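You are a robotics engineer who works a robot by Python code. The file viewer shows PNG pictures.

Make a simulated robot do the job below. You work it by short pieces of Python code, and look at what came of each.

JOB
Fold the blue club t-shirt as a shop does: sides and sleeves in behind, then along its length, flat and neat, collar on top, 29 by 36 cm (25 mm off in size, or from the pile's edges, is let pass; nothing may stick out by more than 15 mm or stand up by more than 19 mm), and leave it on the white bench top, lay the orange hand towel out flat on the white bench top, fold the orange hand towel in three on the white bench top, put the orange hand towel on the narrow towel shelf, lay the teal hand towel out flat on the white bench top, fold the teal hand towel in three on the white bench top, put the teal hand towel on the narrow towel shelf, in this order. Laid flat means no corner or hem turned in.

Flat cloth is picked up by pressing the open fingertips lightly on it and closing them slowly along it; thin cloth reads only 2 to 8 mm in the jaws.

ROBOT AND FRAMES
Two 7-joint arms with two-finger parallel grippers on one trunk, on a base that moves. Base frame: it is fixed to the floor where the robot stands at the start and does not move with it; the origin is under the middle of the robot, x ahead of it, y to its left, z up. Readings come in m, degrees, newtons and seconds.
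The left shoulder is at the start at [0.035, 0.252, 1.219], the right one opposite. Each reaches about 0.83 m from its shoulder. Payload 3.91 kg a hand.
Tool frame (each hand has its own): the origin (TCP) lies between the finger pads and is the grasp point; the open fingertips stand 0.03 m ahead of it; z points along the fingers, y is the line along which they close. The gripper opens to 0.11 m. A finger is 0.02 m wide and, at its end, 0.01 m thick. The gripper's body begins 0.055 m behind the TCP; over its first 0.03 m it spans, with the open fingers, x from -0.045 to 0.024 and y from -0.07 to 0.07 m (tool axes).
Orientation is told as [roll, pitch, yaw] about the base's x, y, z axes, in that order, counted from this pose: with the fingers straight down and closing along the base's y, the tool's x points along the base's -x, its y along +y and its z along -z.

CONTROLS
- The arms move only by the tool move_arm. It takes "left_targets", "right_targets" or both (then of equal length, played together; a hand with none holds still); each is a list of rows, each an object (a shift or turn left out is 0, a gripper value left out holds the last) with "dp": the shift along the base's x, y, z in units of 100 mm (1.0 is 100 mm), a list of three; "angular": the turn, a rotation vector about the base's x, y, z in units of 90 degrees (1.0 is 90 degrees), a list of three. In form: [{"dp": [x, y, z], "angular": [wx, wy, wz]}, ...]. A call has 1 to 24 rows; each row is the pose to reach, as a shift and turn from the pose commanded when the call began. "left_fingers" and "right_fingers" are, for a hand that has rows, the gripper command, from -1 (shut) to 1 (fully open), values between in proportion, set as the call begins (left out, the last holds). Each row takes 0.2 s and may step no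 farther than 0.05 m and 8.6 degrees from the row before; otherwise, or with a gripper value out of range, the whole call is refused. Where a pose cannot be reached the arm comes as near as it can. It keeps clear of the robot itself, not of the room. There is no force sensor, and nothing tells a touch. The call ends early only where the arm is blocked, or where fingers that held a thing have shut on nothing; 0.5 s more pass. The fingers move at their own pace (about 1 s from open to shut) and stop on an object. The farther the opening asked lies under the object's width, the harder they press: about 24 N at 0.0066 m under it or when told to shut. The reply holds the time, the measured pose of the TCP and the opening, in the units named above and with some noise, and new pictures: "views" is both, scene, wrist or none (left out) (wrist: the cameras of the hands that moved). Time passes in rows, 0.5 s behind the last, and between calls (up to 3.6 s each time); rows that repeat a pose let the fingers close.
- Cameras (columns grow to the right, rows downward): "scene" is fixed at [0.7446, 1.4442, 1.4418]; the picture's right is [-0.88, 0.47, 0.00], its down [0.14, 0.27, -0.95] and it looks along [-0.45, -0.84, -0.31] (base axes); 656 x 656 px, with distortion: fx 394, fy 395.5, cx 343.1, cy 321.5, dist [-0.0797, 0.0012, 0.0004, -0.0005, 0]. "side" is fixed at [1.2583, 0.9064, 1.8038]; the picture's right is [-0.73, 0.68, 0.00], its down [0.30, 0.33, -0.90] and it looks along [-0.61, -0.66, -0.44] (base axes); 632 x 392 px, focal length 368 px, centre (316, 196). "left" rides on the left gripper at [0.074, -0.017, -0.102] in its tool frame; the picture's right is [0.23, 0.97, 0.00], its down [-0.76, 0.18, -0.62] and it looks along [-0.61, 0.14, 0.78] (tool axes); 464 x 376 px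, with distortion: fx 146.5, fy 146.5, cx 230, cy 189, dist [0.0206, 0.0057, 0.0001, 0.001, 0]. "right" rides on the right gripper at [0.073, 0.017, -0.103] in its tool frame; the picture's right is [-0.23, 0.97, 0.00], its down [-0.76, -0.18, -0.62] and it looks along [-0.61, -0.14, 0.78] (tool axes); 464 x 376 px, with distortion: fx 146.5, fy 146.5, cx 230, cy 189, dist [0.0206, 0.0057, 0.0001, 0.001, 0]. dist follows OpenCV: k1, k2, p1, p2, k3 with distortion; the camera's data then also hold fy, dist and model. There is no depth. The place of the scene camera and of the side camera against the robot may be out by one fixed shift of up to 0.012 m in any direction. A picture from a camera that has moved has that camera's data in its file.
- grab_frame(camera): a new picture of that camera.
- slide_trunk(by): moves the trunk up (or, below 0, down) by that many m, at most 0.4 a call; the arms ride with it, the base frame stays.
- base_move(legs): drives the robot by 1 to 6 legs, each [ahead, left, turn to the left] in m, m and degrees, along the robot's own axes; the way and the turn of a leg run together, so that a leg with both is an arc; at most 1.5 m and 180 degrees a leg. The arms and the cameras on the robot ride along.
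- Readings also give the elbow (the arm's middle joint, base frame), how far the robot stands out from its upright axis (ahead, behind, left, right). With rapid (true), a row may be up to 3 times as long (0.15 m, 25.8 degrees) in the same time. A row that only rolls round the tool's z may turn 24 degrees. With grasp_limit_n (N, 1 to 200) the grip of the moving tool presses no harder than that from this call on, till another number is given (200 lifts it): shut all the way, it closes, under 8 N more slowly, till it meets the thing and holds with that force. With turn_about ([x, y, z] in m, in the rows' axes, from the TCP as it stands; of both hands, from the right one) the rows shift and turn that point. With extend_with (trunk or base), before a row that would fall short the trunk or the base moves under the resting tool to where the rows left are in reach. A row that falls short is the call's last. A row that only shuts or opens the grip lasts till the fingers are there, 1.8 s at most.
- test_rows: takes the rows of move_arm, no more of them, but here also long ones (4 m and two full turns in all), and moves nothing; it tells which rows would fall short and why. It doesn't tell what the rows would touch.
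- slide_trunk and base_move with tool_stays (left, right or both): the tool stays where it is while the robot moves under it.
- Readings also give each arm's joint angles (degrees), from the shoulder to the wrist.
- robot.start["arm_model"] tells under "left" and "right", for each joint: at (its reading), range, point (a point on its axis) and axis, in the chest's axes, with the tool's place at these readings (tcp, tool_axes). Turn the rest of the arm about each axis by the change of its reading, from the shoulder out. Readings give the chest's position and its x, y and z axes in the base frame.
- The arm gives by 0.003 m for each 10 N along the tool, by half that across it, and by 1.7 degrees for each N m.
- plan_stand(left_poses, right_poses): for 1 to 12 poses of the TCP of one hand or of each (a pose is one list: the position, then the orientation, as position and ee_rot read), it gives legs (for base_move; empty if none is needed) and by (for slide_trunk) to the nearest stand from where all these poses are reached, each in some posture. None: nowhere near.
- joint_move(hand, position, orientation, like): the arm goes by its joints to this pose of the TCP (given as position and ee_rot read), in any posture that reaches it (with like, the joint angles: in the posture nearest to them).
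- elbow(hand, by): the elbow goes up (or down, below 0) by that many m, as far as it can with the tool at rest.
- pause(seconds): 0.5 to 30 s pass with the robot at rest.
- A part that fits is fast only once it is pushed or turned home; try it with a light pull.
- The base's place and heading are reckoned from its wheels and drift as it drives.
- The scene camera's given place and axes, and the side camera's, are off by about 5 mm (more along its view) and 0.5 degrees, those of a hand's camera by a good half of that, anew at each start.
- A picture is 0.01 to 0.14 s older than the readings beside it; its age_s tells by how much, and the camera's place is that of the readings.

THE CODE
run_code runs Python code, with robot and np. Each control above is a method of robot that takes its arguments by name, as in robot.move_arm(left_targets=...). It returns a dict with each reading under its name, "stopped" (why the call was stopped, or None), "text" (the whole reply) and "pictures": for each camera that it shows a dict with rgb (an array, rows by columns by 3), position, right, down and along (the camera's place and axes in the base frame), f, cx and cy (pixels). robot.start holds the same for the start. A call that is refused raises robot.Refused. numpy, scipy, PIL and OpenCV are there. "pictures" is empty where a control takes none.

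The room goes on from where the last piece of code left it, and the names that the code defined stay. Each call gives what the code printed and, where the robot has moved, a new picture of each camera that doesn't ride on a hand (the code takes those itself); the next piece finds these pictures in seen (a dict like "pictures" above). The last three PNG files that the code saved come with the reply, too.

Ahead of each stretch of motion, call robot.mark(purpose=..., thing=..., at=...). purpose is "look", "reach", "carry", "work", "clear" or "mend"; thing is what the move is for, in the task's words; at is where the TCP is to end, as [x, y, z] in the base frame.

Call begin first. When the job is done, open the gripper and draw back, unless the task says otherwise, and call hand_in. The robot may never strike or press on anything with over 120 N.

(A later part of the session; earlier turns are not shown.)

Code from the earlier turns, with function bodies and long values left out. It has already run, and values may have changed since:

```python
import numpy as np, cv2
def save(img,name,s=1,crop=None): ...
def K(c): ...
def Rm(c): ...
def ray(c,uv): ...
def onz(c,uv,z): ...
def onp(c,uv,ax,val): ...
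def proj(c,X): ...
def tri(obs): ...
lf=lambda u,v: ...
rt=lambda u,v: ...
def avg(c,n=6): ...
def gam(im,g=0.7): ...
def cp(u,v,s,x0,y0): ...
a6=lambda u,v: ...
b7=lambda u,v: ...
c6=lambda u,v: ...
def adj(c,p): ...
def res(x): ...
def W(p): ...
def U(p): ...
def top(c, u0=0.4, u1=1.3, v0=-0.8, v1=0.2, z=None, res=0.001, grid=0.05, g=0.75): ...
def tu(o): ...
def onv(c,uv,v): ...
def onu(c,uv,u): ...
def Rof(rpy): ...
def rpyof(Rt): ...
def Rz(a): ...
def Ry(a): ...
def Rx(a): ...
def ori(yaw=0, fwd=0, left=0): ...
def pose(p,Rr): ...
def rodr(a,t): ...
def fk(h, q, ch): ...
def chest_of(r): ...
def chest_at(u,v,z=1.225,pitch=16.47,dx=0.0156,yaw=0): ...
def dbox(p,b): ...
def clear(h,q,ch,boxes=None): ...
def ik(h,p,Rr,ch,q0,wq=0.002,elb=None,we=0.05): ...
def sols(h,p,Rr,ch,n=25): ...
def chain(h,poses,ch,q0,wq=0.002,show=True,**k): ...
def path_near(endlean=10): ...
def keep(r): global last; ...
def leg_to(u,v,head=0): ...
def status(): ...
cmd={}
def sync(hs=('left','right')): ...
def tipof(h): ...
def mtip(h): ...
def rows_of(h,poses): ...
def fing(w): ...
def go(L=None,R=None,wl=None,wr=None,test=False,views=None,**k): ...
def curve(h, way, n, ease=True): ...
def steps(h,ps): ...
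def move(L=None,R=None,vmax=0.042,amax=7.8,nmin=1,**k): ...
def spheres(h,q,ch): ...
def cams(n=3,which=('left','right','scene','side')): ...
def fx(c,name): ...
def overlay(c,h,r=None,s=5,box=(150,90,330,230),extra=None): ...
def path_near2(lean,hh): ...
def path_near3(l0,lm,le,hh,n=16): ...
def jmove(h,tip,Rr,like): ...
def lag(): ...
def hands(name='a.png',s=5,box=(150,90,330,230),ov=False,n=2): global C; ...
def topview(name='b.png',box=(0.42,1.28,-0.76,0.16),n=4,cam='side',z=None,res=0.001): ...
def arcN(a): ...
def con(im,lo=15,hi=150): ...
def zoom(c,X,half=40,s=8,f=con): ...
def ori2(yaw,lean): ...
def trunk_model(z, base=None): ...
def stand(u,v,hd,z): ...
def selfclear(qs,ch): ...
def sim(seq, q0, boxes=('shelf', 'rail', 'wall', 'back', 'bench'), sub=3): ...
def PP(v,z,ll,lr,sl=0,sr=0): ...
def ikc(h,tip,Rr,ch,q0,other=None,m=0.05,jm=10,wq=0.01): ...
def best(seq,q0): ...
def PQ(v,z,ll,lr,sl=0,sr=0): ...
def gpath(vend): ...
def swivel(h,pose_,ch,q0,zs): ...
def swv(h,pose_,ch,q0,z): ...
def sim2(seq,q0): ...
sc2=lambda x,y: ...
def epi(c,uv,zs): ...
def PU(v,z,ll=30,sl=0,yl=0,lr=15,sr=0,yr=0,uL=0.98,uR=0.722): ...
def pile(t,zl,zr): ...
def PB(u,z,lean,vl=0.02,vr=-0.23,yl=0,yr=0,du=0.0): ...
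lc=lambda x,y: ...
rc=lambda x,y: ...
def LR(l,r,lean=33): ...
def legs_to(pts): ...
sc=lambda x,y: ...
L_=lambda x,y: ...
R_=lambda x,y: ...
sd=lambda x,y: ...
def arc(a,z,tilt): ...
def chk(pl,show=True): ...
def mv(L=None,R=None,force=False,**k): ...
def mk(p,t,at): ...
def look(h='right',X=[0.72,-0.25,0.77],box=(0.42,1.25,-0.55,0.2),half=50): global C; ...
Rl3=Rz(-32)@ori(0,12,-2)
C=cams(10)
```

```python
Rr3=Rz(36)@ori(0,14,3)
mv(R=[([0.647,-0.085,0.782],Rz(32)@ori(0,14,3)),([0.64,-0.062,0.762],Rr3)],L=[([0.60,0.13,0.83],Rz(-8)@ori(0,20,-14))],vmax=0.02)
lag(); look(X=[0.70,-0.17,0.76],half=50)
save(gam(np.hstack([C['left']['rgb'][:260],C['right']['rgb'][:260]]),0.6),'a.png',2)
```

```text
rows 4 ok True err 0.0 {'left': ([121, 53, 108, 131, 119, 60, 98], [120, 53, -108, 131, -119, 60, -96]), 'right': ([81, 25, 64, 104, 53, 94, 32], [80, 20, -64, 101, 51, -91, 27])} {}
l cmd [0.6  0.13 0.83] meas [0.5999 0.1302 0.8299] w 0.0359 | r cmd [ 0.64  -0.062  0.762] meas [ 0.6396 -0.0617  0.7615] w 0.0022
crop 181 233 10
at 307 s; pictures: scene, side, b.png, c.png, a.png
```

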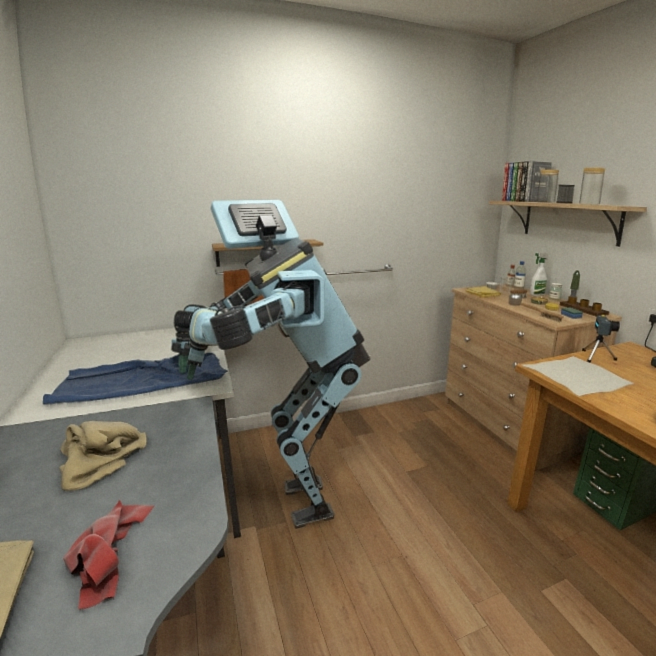

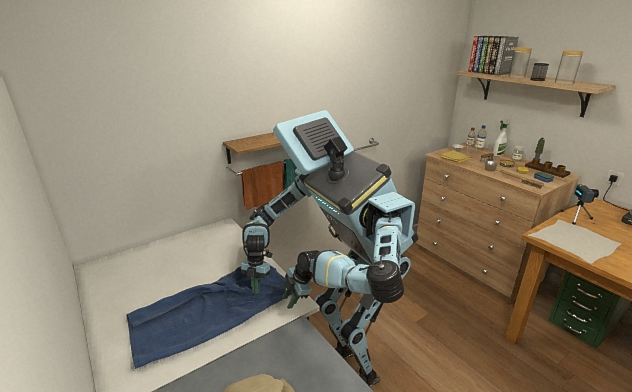

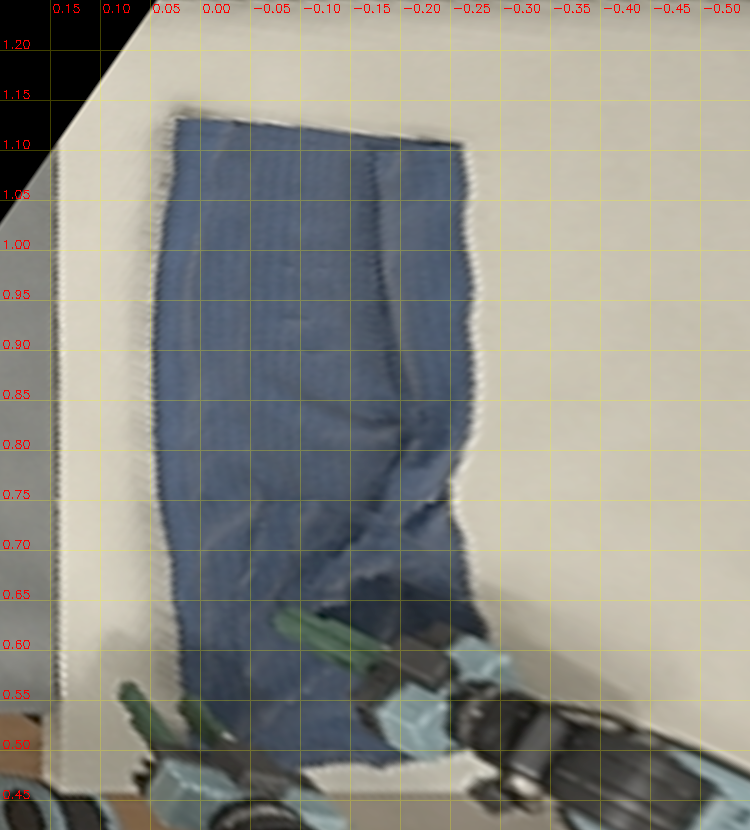

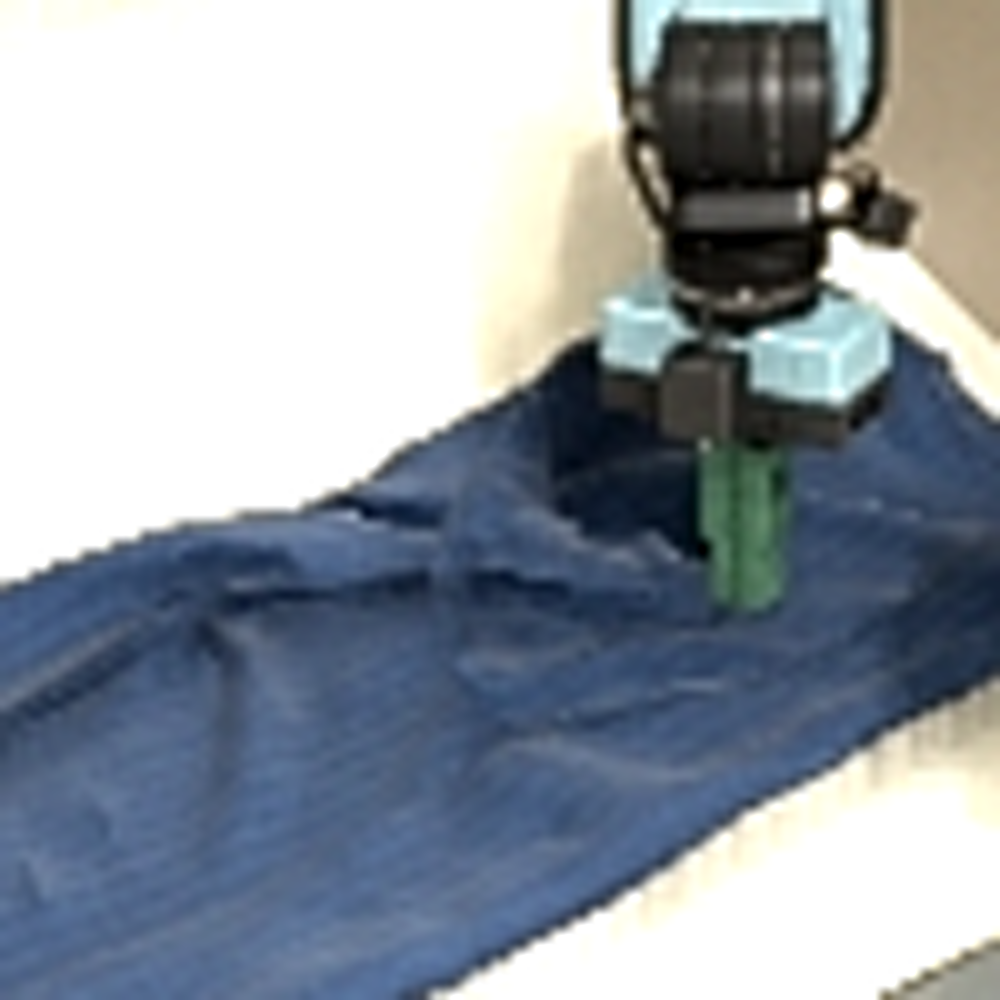

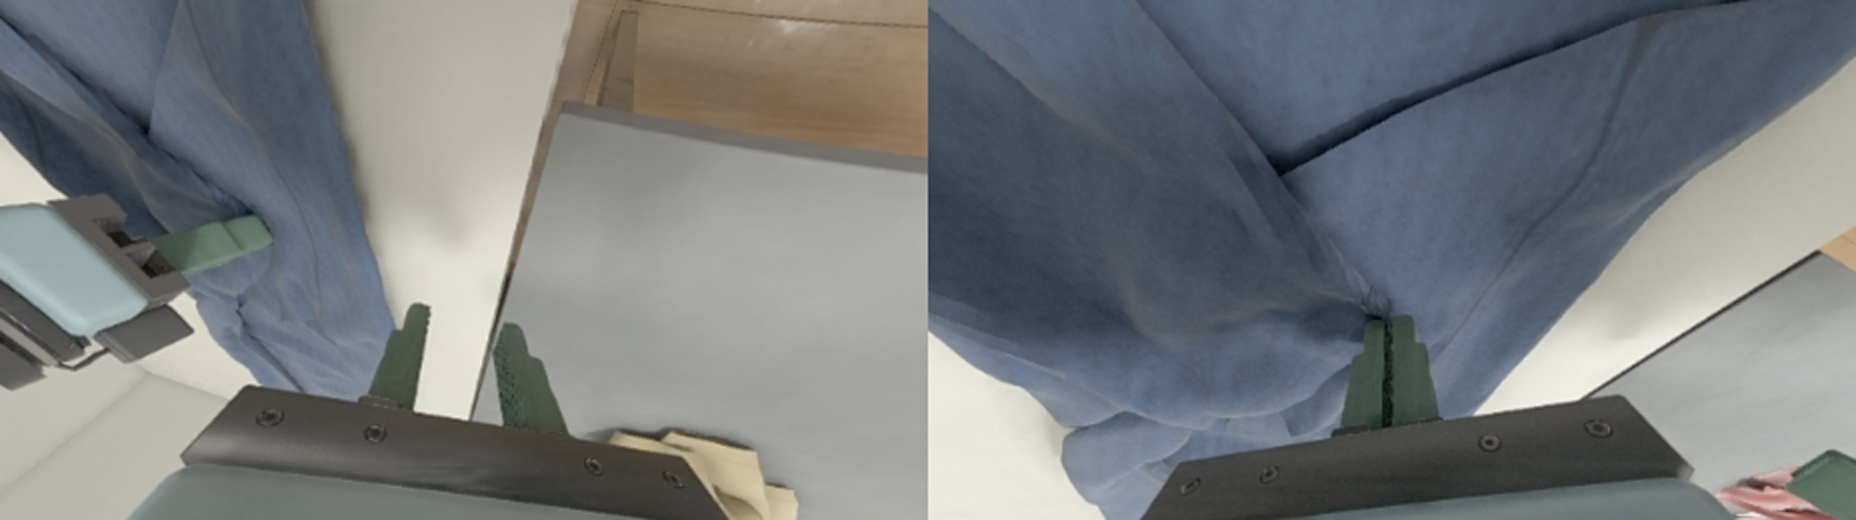

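```python
C=cams(10)
save(con(C['left']['rgb'][20:220,0:200]),'a.png',6)
save(con(C['right']['rgb'][40:260,0:280]),'b.png',5)
save(np.hstack([zoom(C['side'],[0.71,-0.17,0.77],32,14),zoom(C['scene'],[0.73,-0.17,0.77],32,14)]),'c.png')
```

```text
crop 197 250 14
crop 128 330 14
at 307 s; pictures: a.png, b.png, c.png
```

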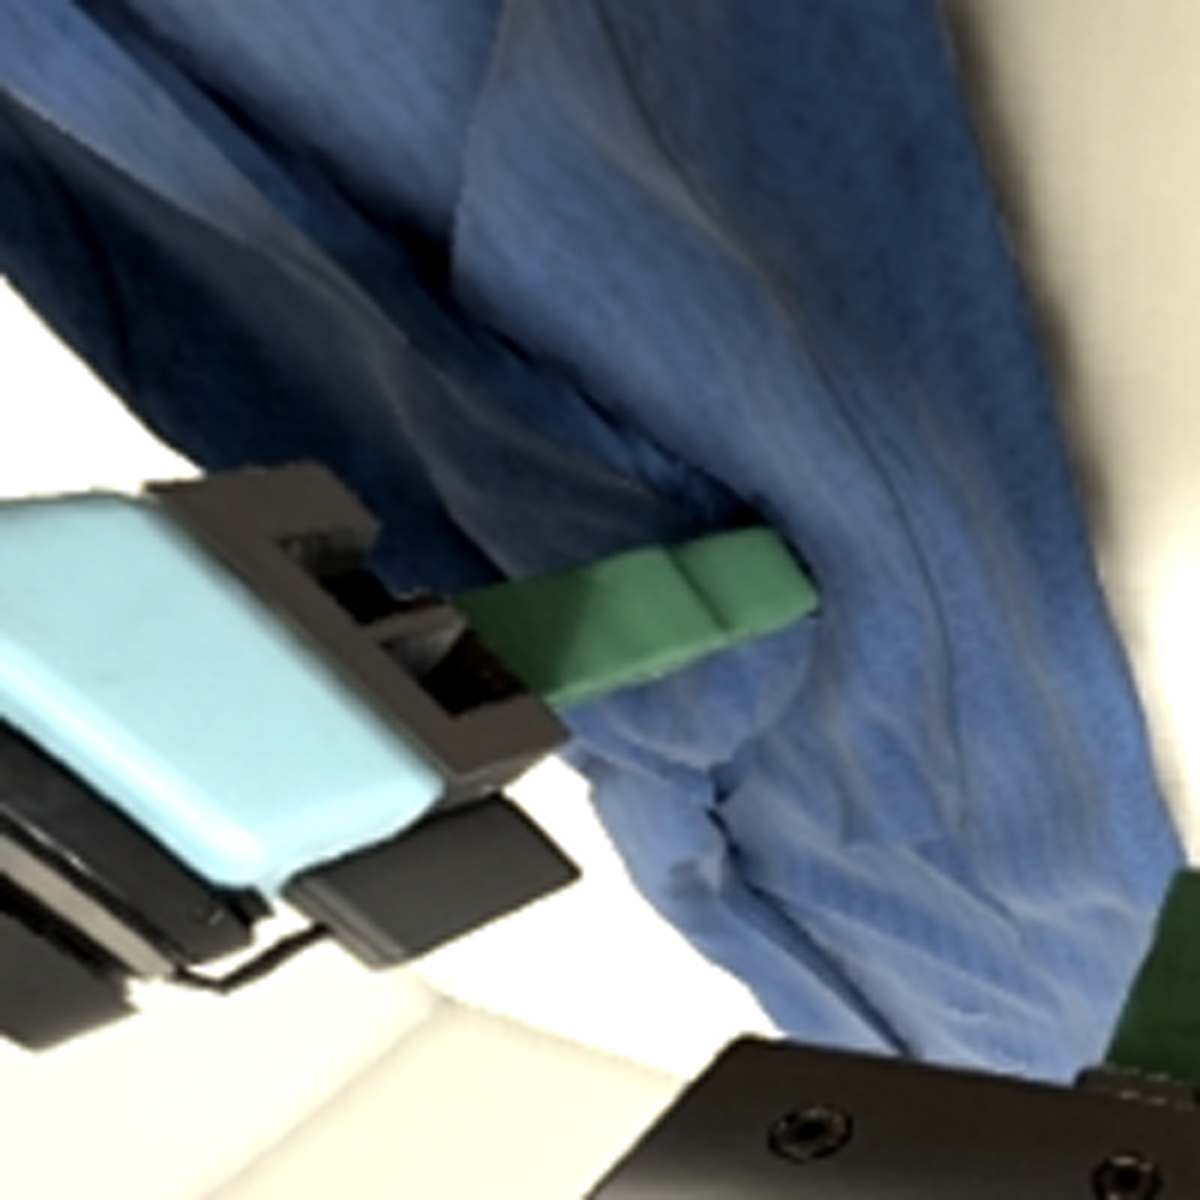

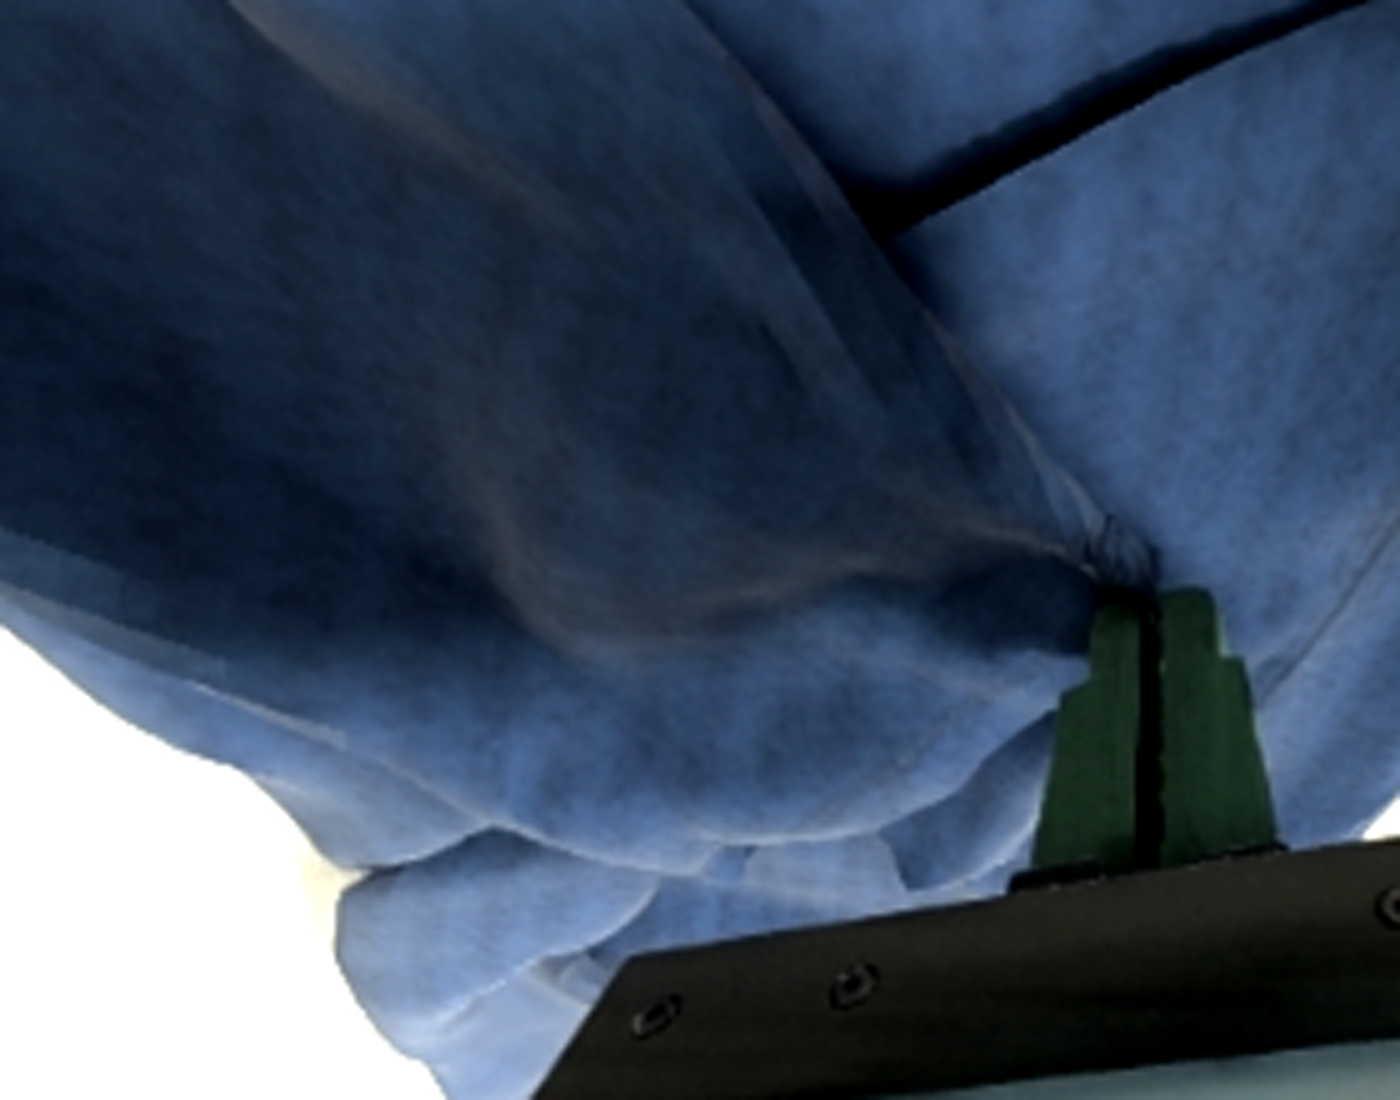

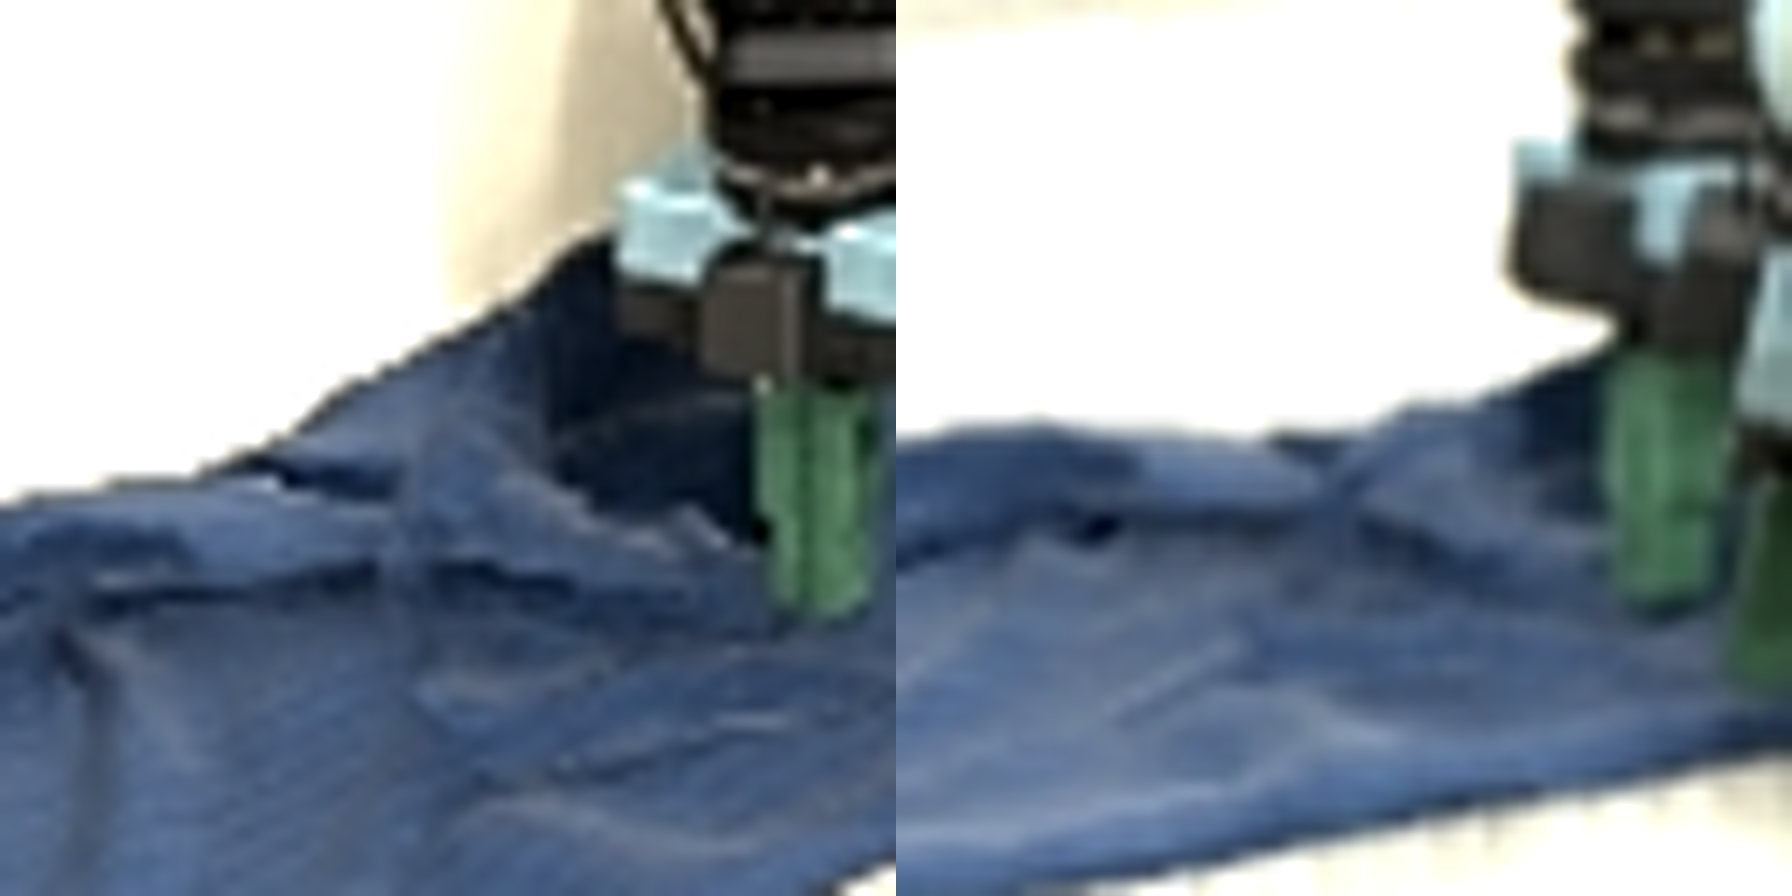

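```python
Rr3=Rz(44)@ori(0,14,3)
mv(R=[([0.618,-0.052,0.759],Rr3)],vmax=0.012)
lag(); C=cams(8)
save(top(C['side'],0.42,1.25,-0.45,0.2),'a.png')
save(con(C['right']['rgb'][40:260,0:280]),'b.png',5)
save(np.hstack([zoom(C['side'],[0.71,-0.17,0.77],32,14),zoom(C['scene'],[0.73,-0.17,0.77],32,14)]),'c.png')
```

```text
rows 2 ok True err 0.0 {'right': ([79, 21, 65, 104, 52, 91, 25], [79, 21, -65, 104, 52, -91, 22])} {}
l cmd [0.6  0.13 0.83] meas [0.6    0.1303 0.8298] w 0.0359 | r cmd [ 0.618 -0.052  0.759] meas [ 0.6178 -0.0521  0.7589] w 0.0022
crop 197 250 14
crop 128 330 14
at 308 s; pictures: scene, side, a.png, b.png, c.png
```

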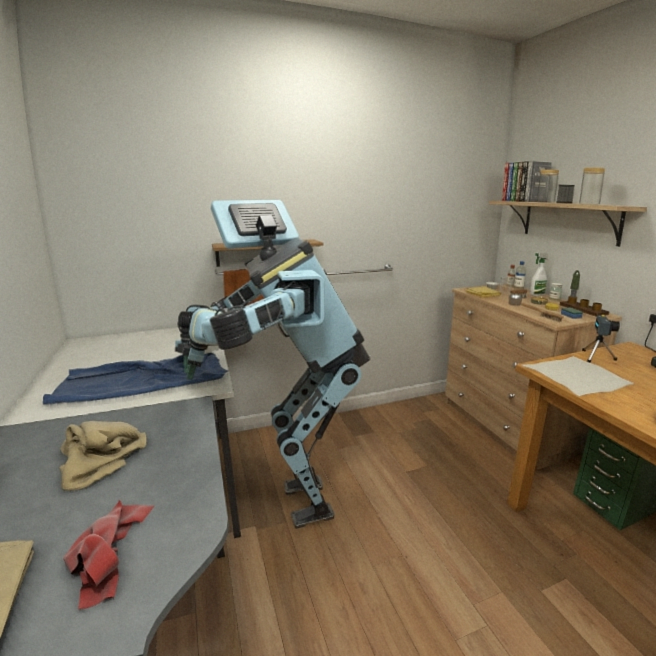

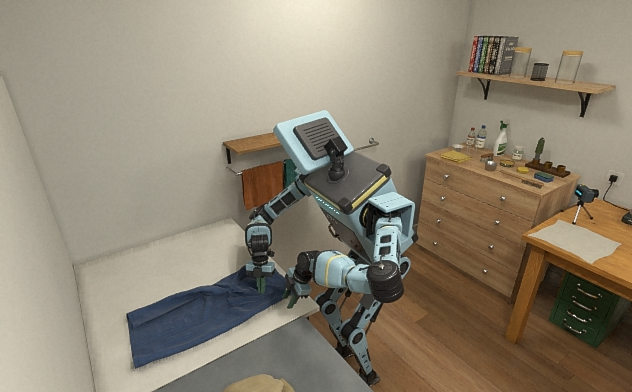

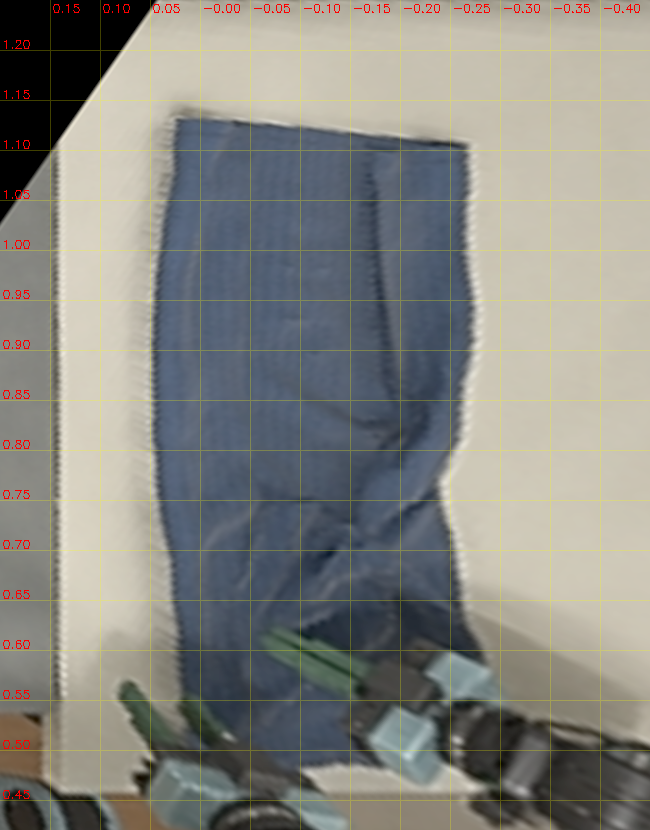

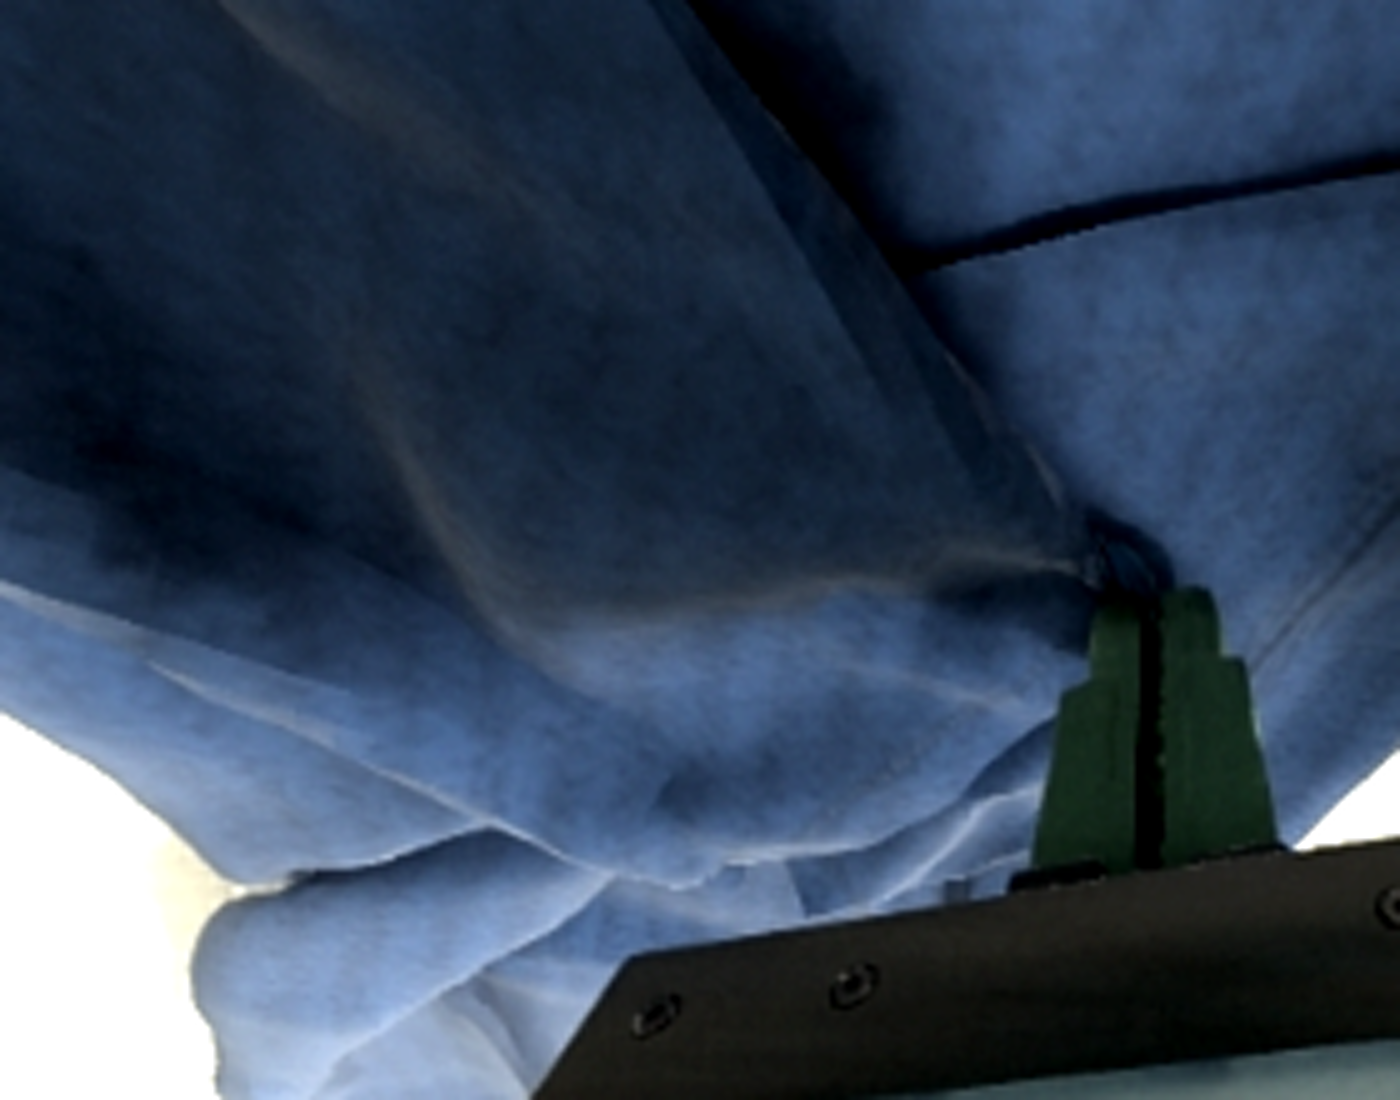

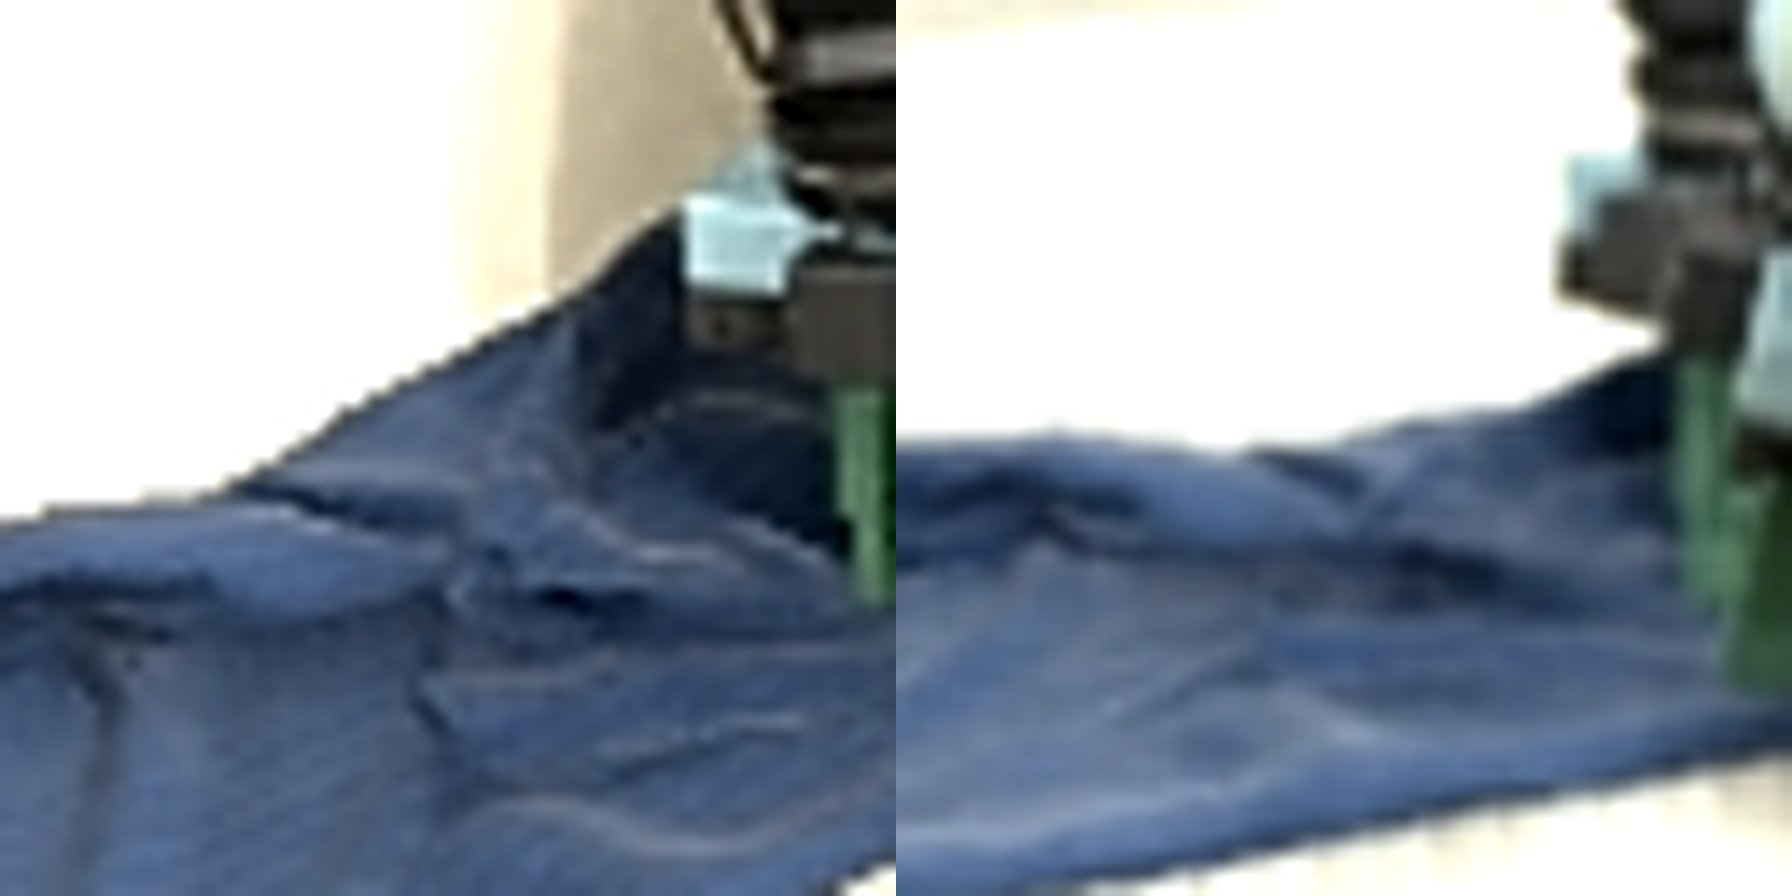

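```python
for nm,a,b in [('a',(680,888),(455,595)),('b',(605,875),(445,555)),('c',(495,828),(455,520)),('d',(725,862),(500,560))]:
    X,r=tu([(C['right'],cp(a[0],a[1],5,0,40)),(C['side'],cp(b[0],b[1],14,197,250))]); print(nm,X,r,np.linalg.norm(X-mtip('right')))
save(top(C['right'],0.52,0.90,-0.34,0.04,z=0.765,res=0.0004,g=0.5),'a.png')
save(gam(C['left']['rgb'][20:220,0:200],0.5),'b.png',6)
x=C['right']['rgb'][100:230,100:250]; save(con(gam(x,0.5)),'c.png',9)
```

```text
a [ 0.7337 -0.123   0.7681] [0.0037, 0.0037] 0.13616562072375019
b [ 0.7296 -0.1384  0.7699] [0.0031, 0.0031] 0.14165921132328382
c [ 0.7194 -0.1576  0.7666] [0.0045, 0.0045] 0.1466312276413435
d [ 0.7177 -0.1184  0.772 ] [0.0011, 0.0011] 0.12061732678006687
at 308 s; pictures: a.png, b.png, c.png
```

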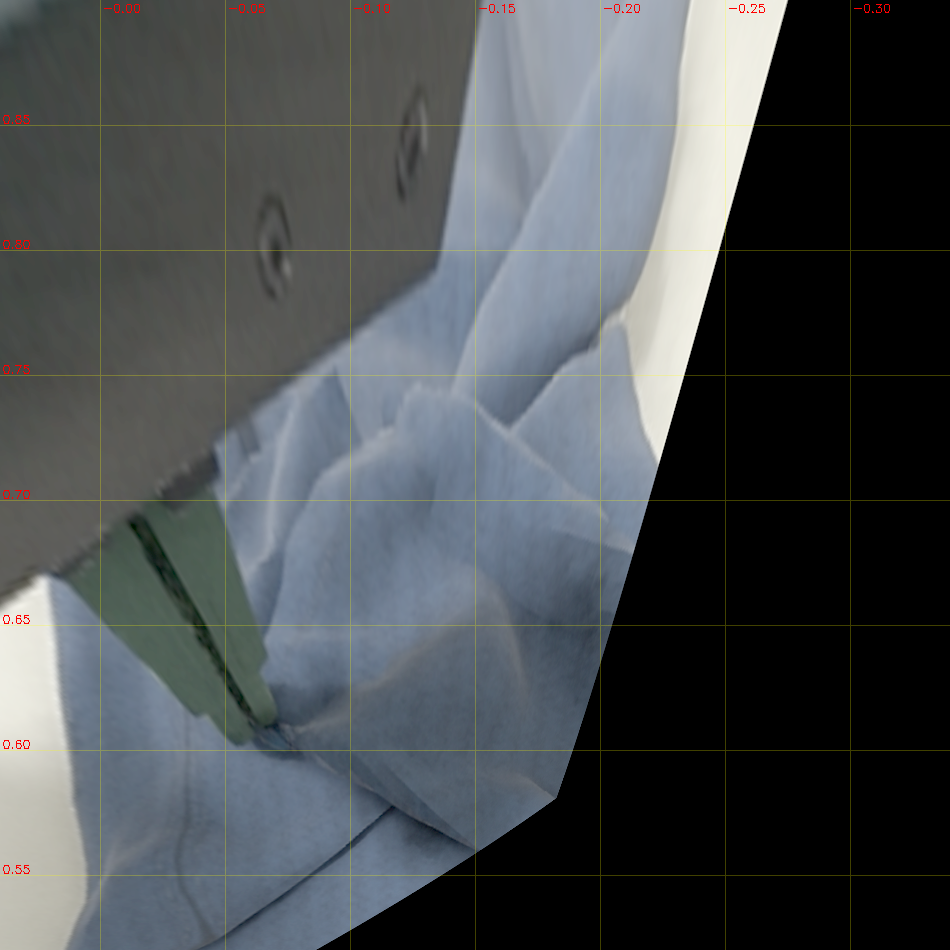

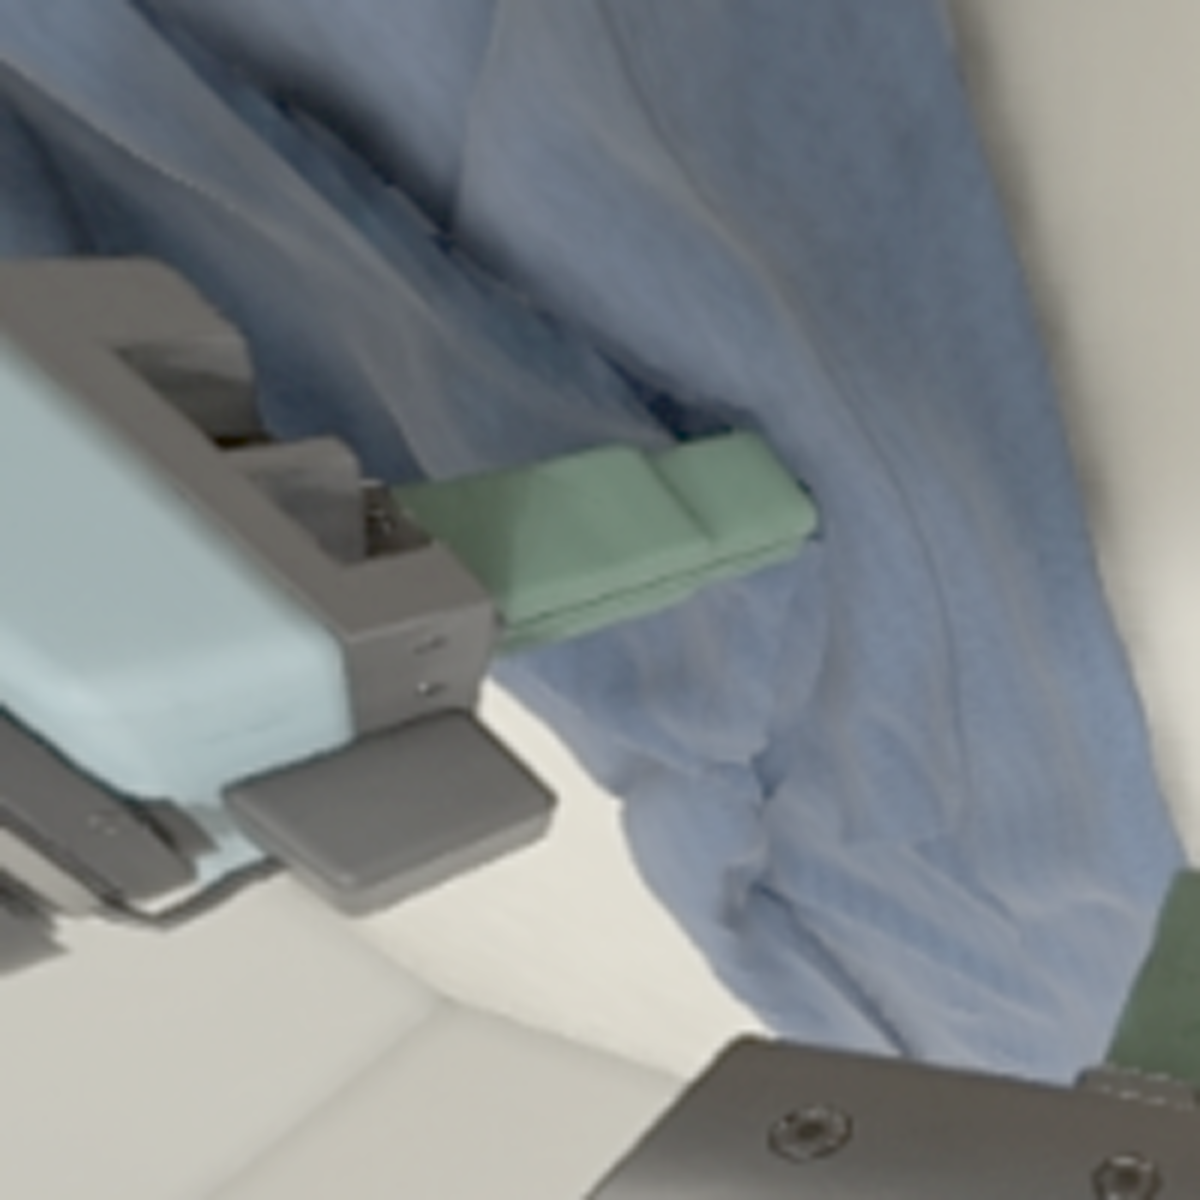

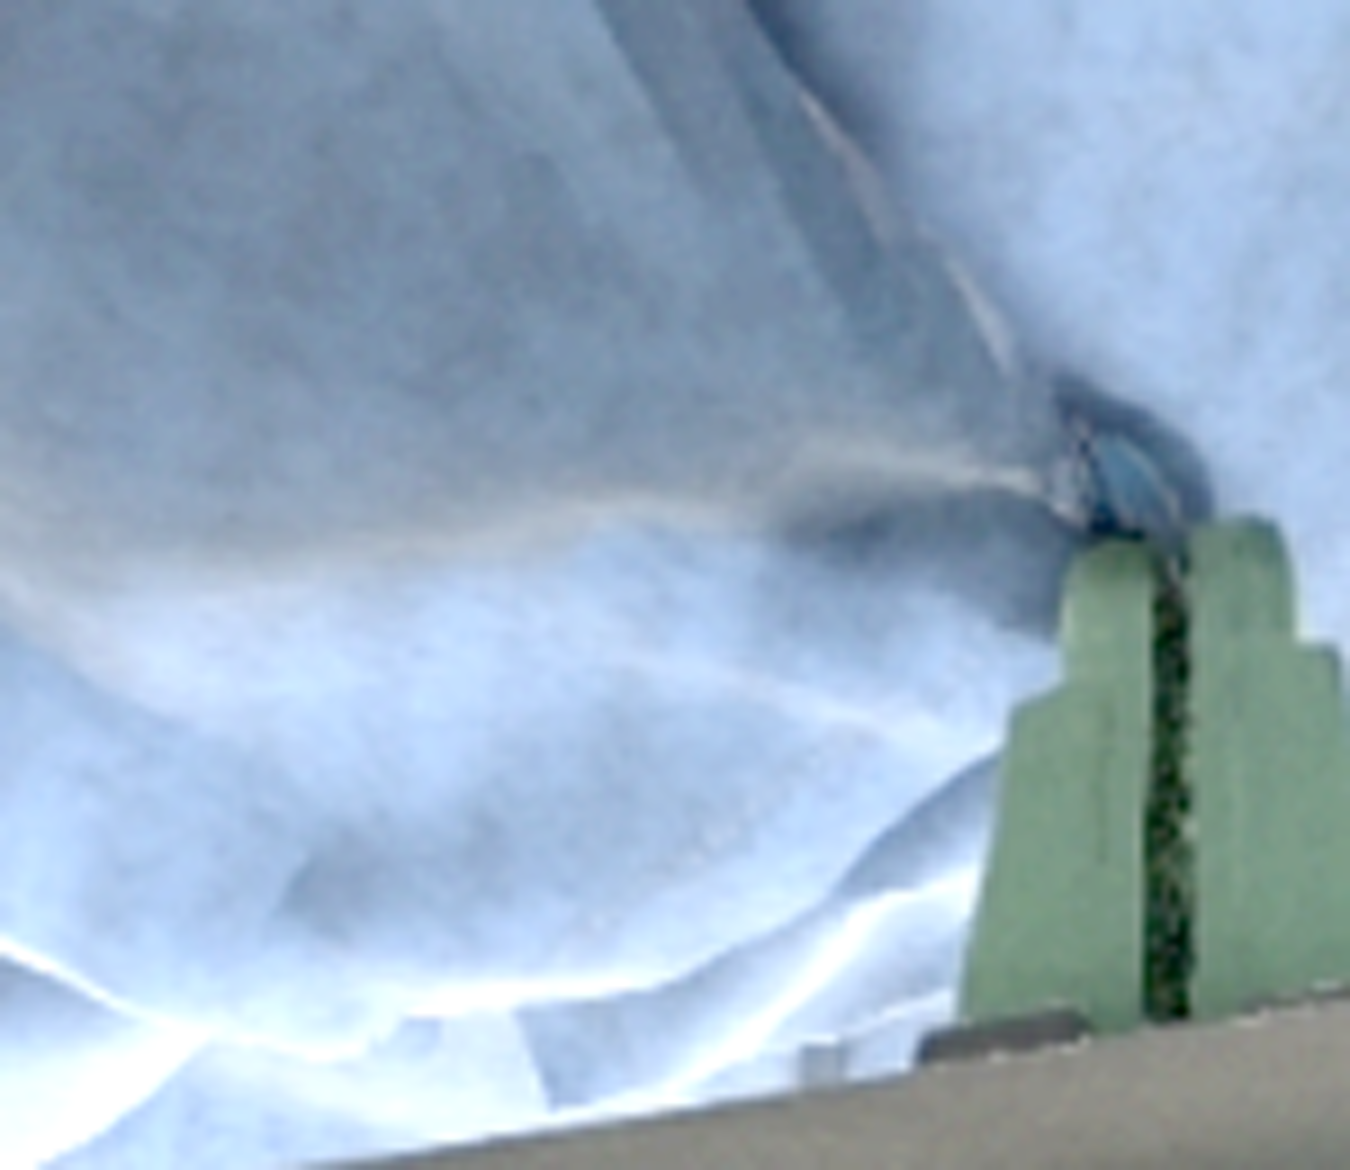

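```python
mv(R=[([0.632,-0.06,0.758],Rz(40)@ori(0,14,3))],vmax=0.012)
Rr3=cmd['right'][1]
mk('clear','blue club t-shirt',[0.55,-0.245,0.83])
go(R=[([0.632,-0.059,0.759],Rr3),([0.630,-0.055,0.768],Rr3),([0.628,-0.058,0.79],Rr3)],wr=0.028)
mv(R=[([0.615,-0.12,0.825],Rz(25)@ori(0,18,0)),([0.575,-0.245,0.815],ori2(6,22))],L=[([0.565,-0.005,0.815],Rz(0)@ori(0,20,-4))],wl=0.02,wr=0.02)
lag(); C=cams(8)
save(top(C['side'],0.42,1.25,-0.45,0.2),'a.png')
save(gam(np.hstack([C['left']['rgb'][:260],C['right']['rgb'][:260]]),0.6),'b.png',2)
save(np.hstack([zoom(C['side'],[0.71,-0.17,0.77],40,11),zoom(C['scene'],[0.70,-0.17,0.77],40,11)]),'c.png')
```

```text
rows 2 ok True err 0.0 {'right': ([80, 21, 65, 103, 52, 90, 24], [80, 21, -65, 101, 52, -90, 24])} {}
rows 6 ok True err 0.0 {'left': ([119, 49, 107, 131, 123, 82, 91], [117, 18, -105, 122, -120, 82, -67]), 'right': ([81, 51, 61, 133, 53, 99, 54], [68, 51, -50, 133, 46, -94, 54])} {'rrail': 0.029}
l cmd [ 0.565 -0.005  0.815] meas [ 0.5649 -0.0049  0.8148] w 0.0200 | r cmd [ 0.575 -0.245  0.815] meas [ 0.5748 -0.2437  0.8156] w 0.0204
crop 189 242 11
crop 127 321 11
at 312 s; pictures: scene, side, a.png, b.png, c.png
```

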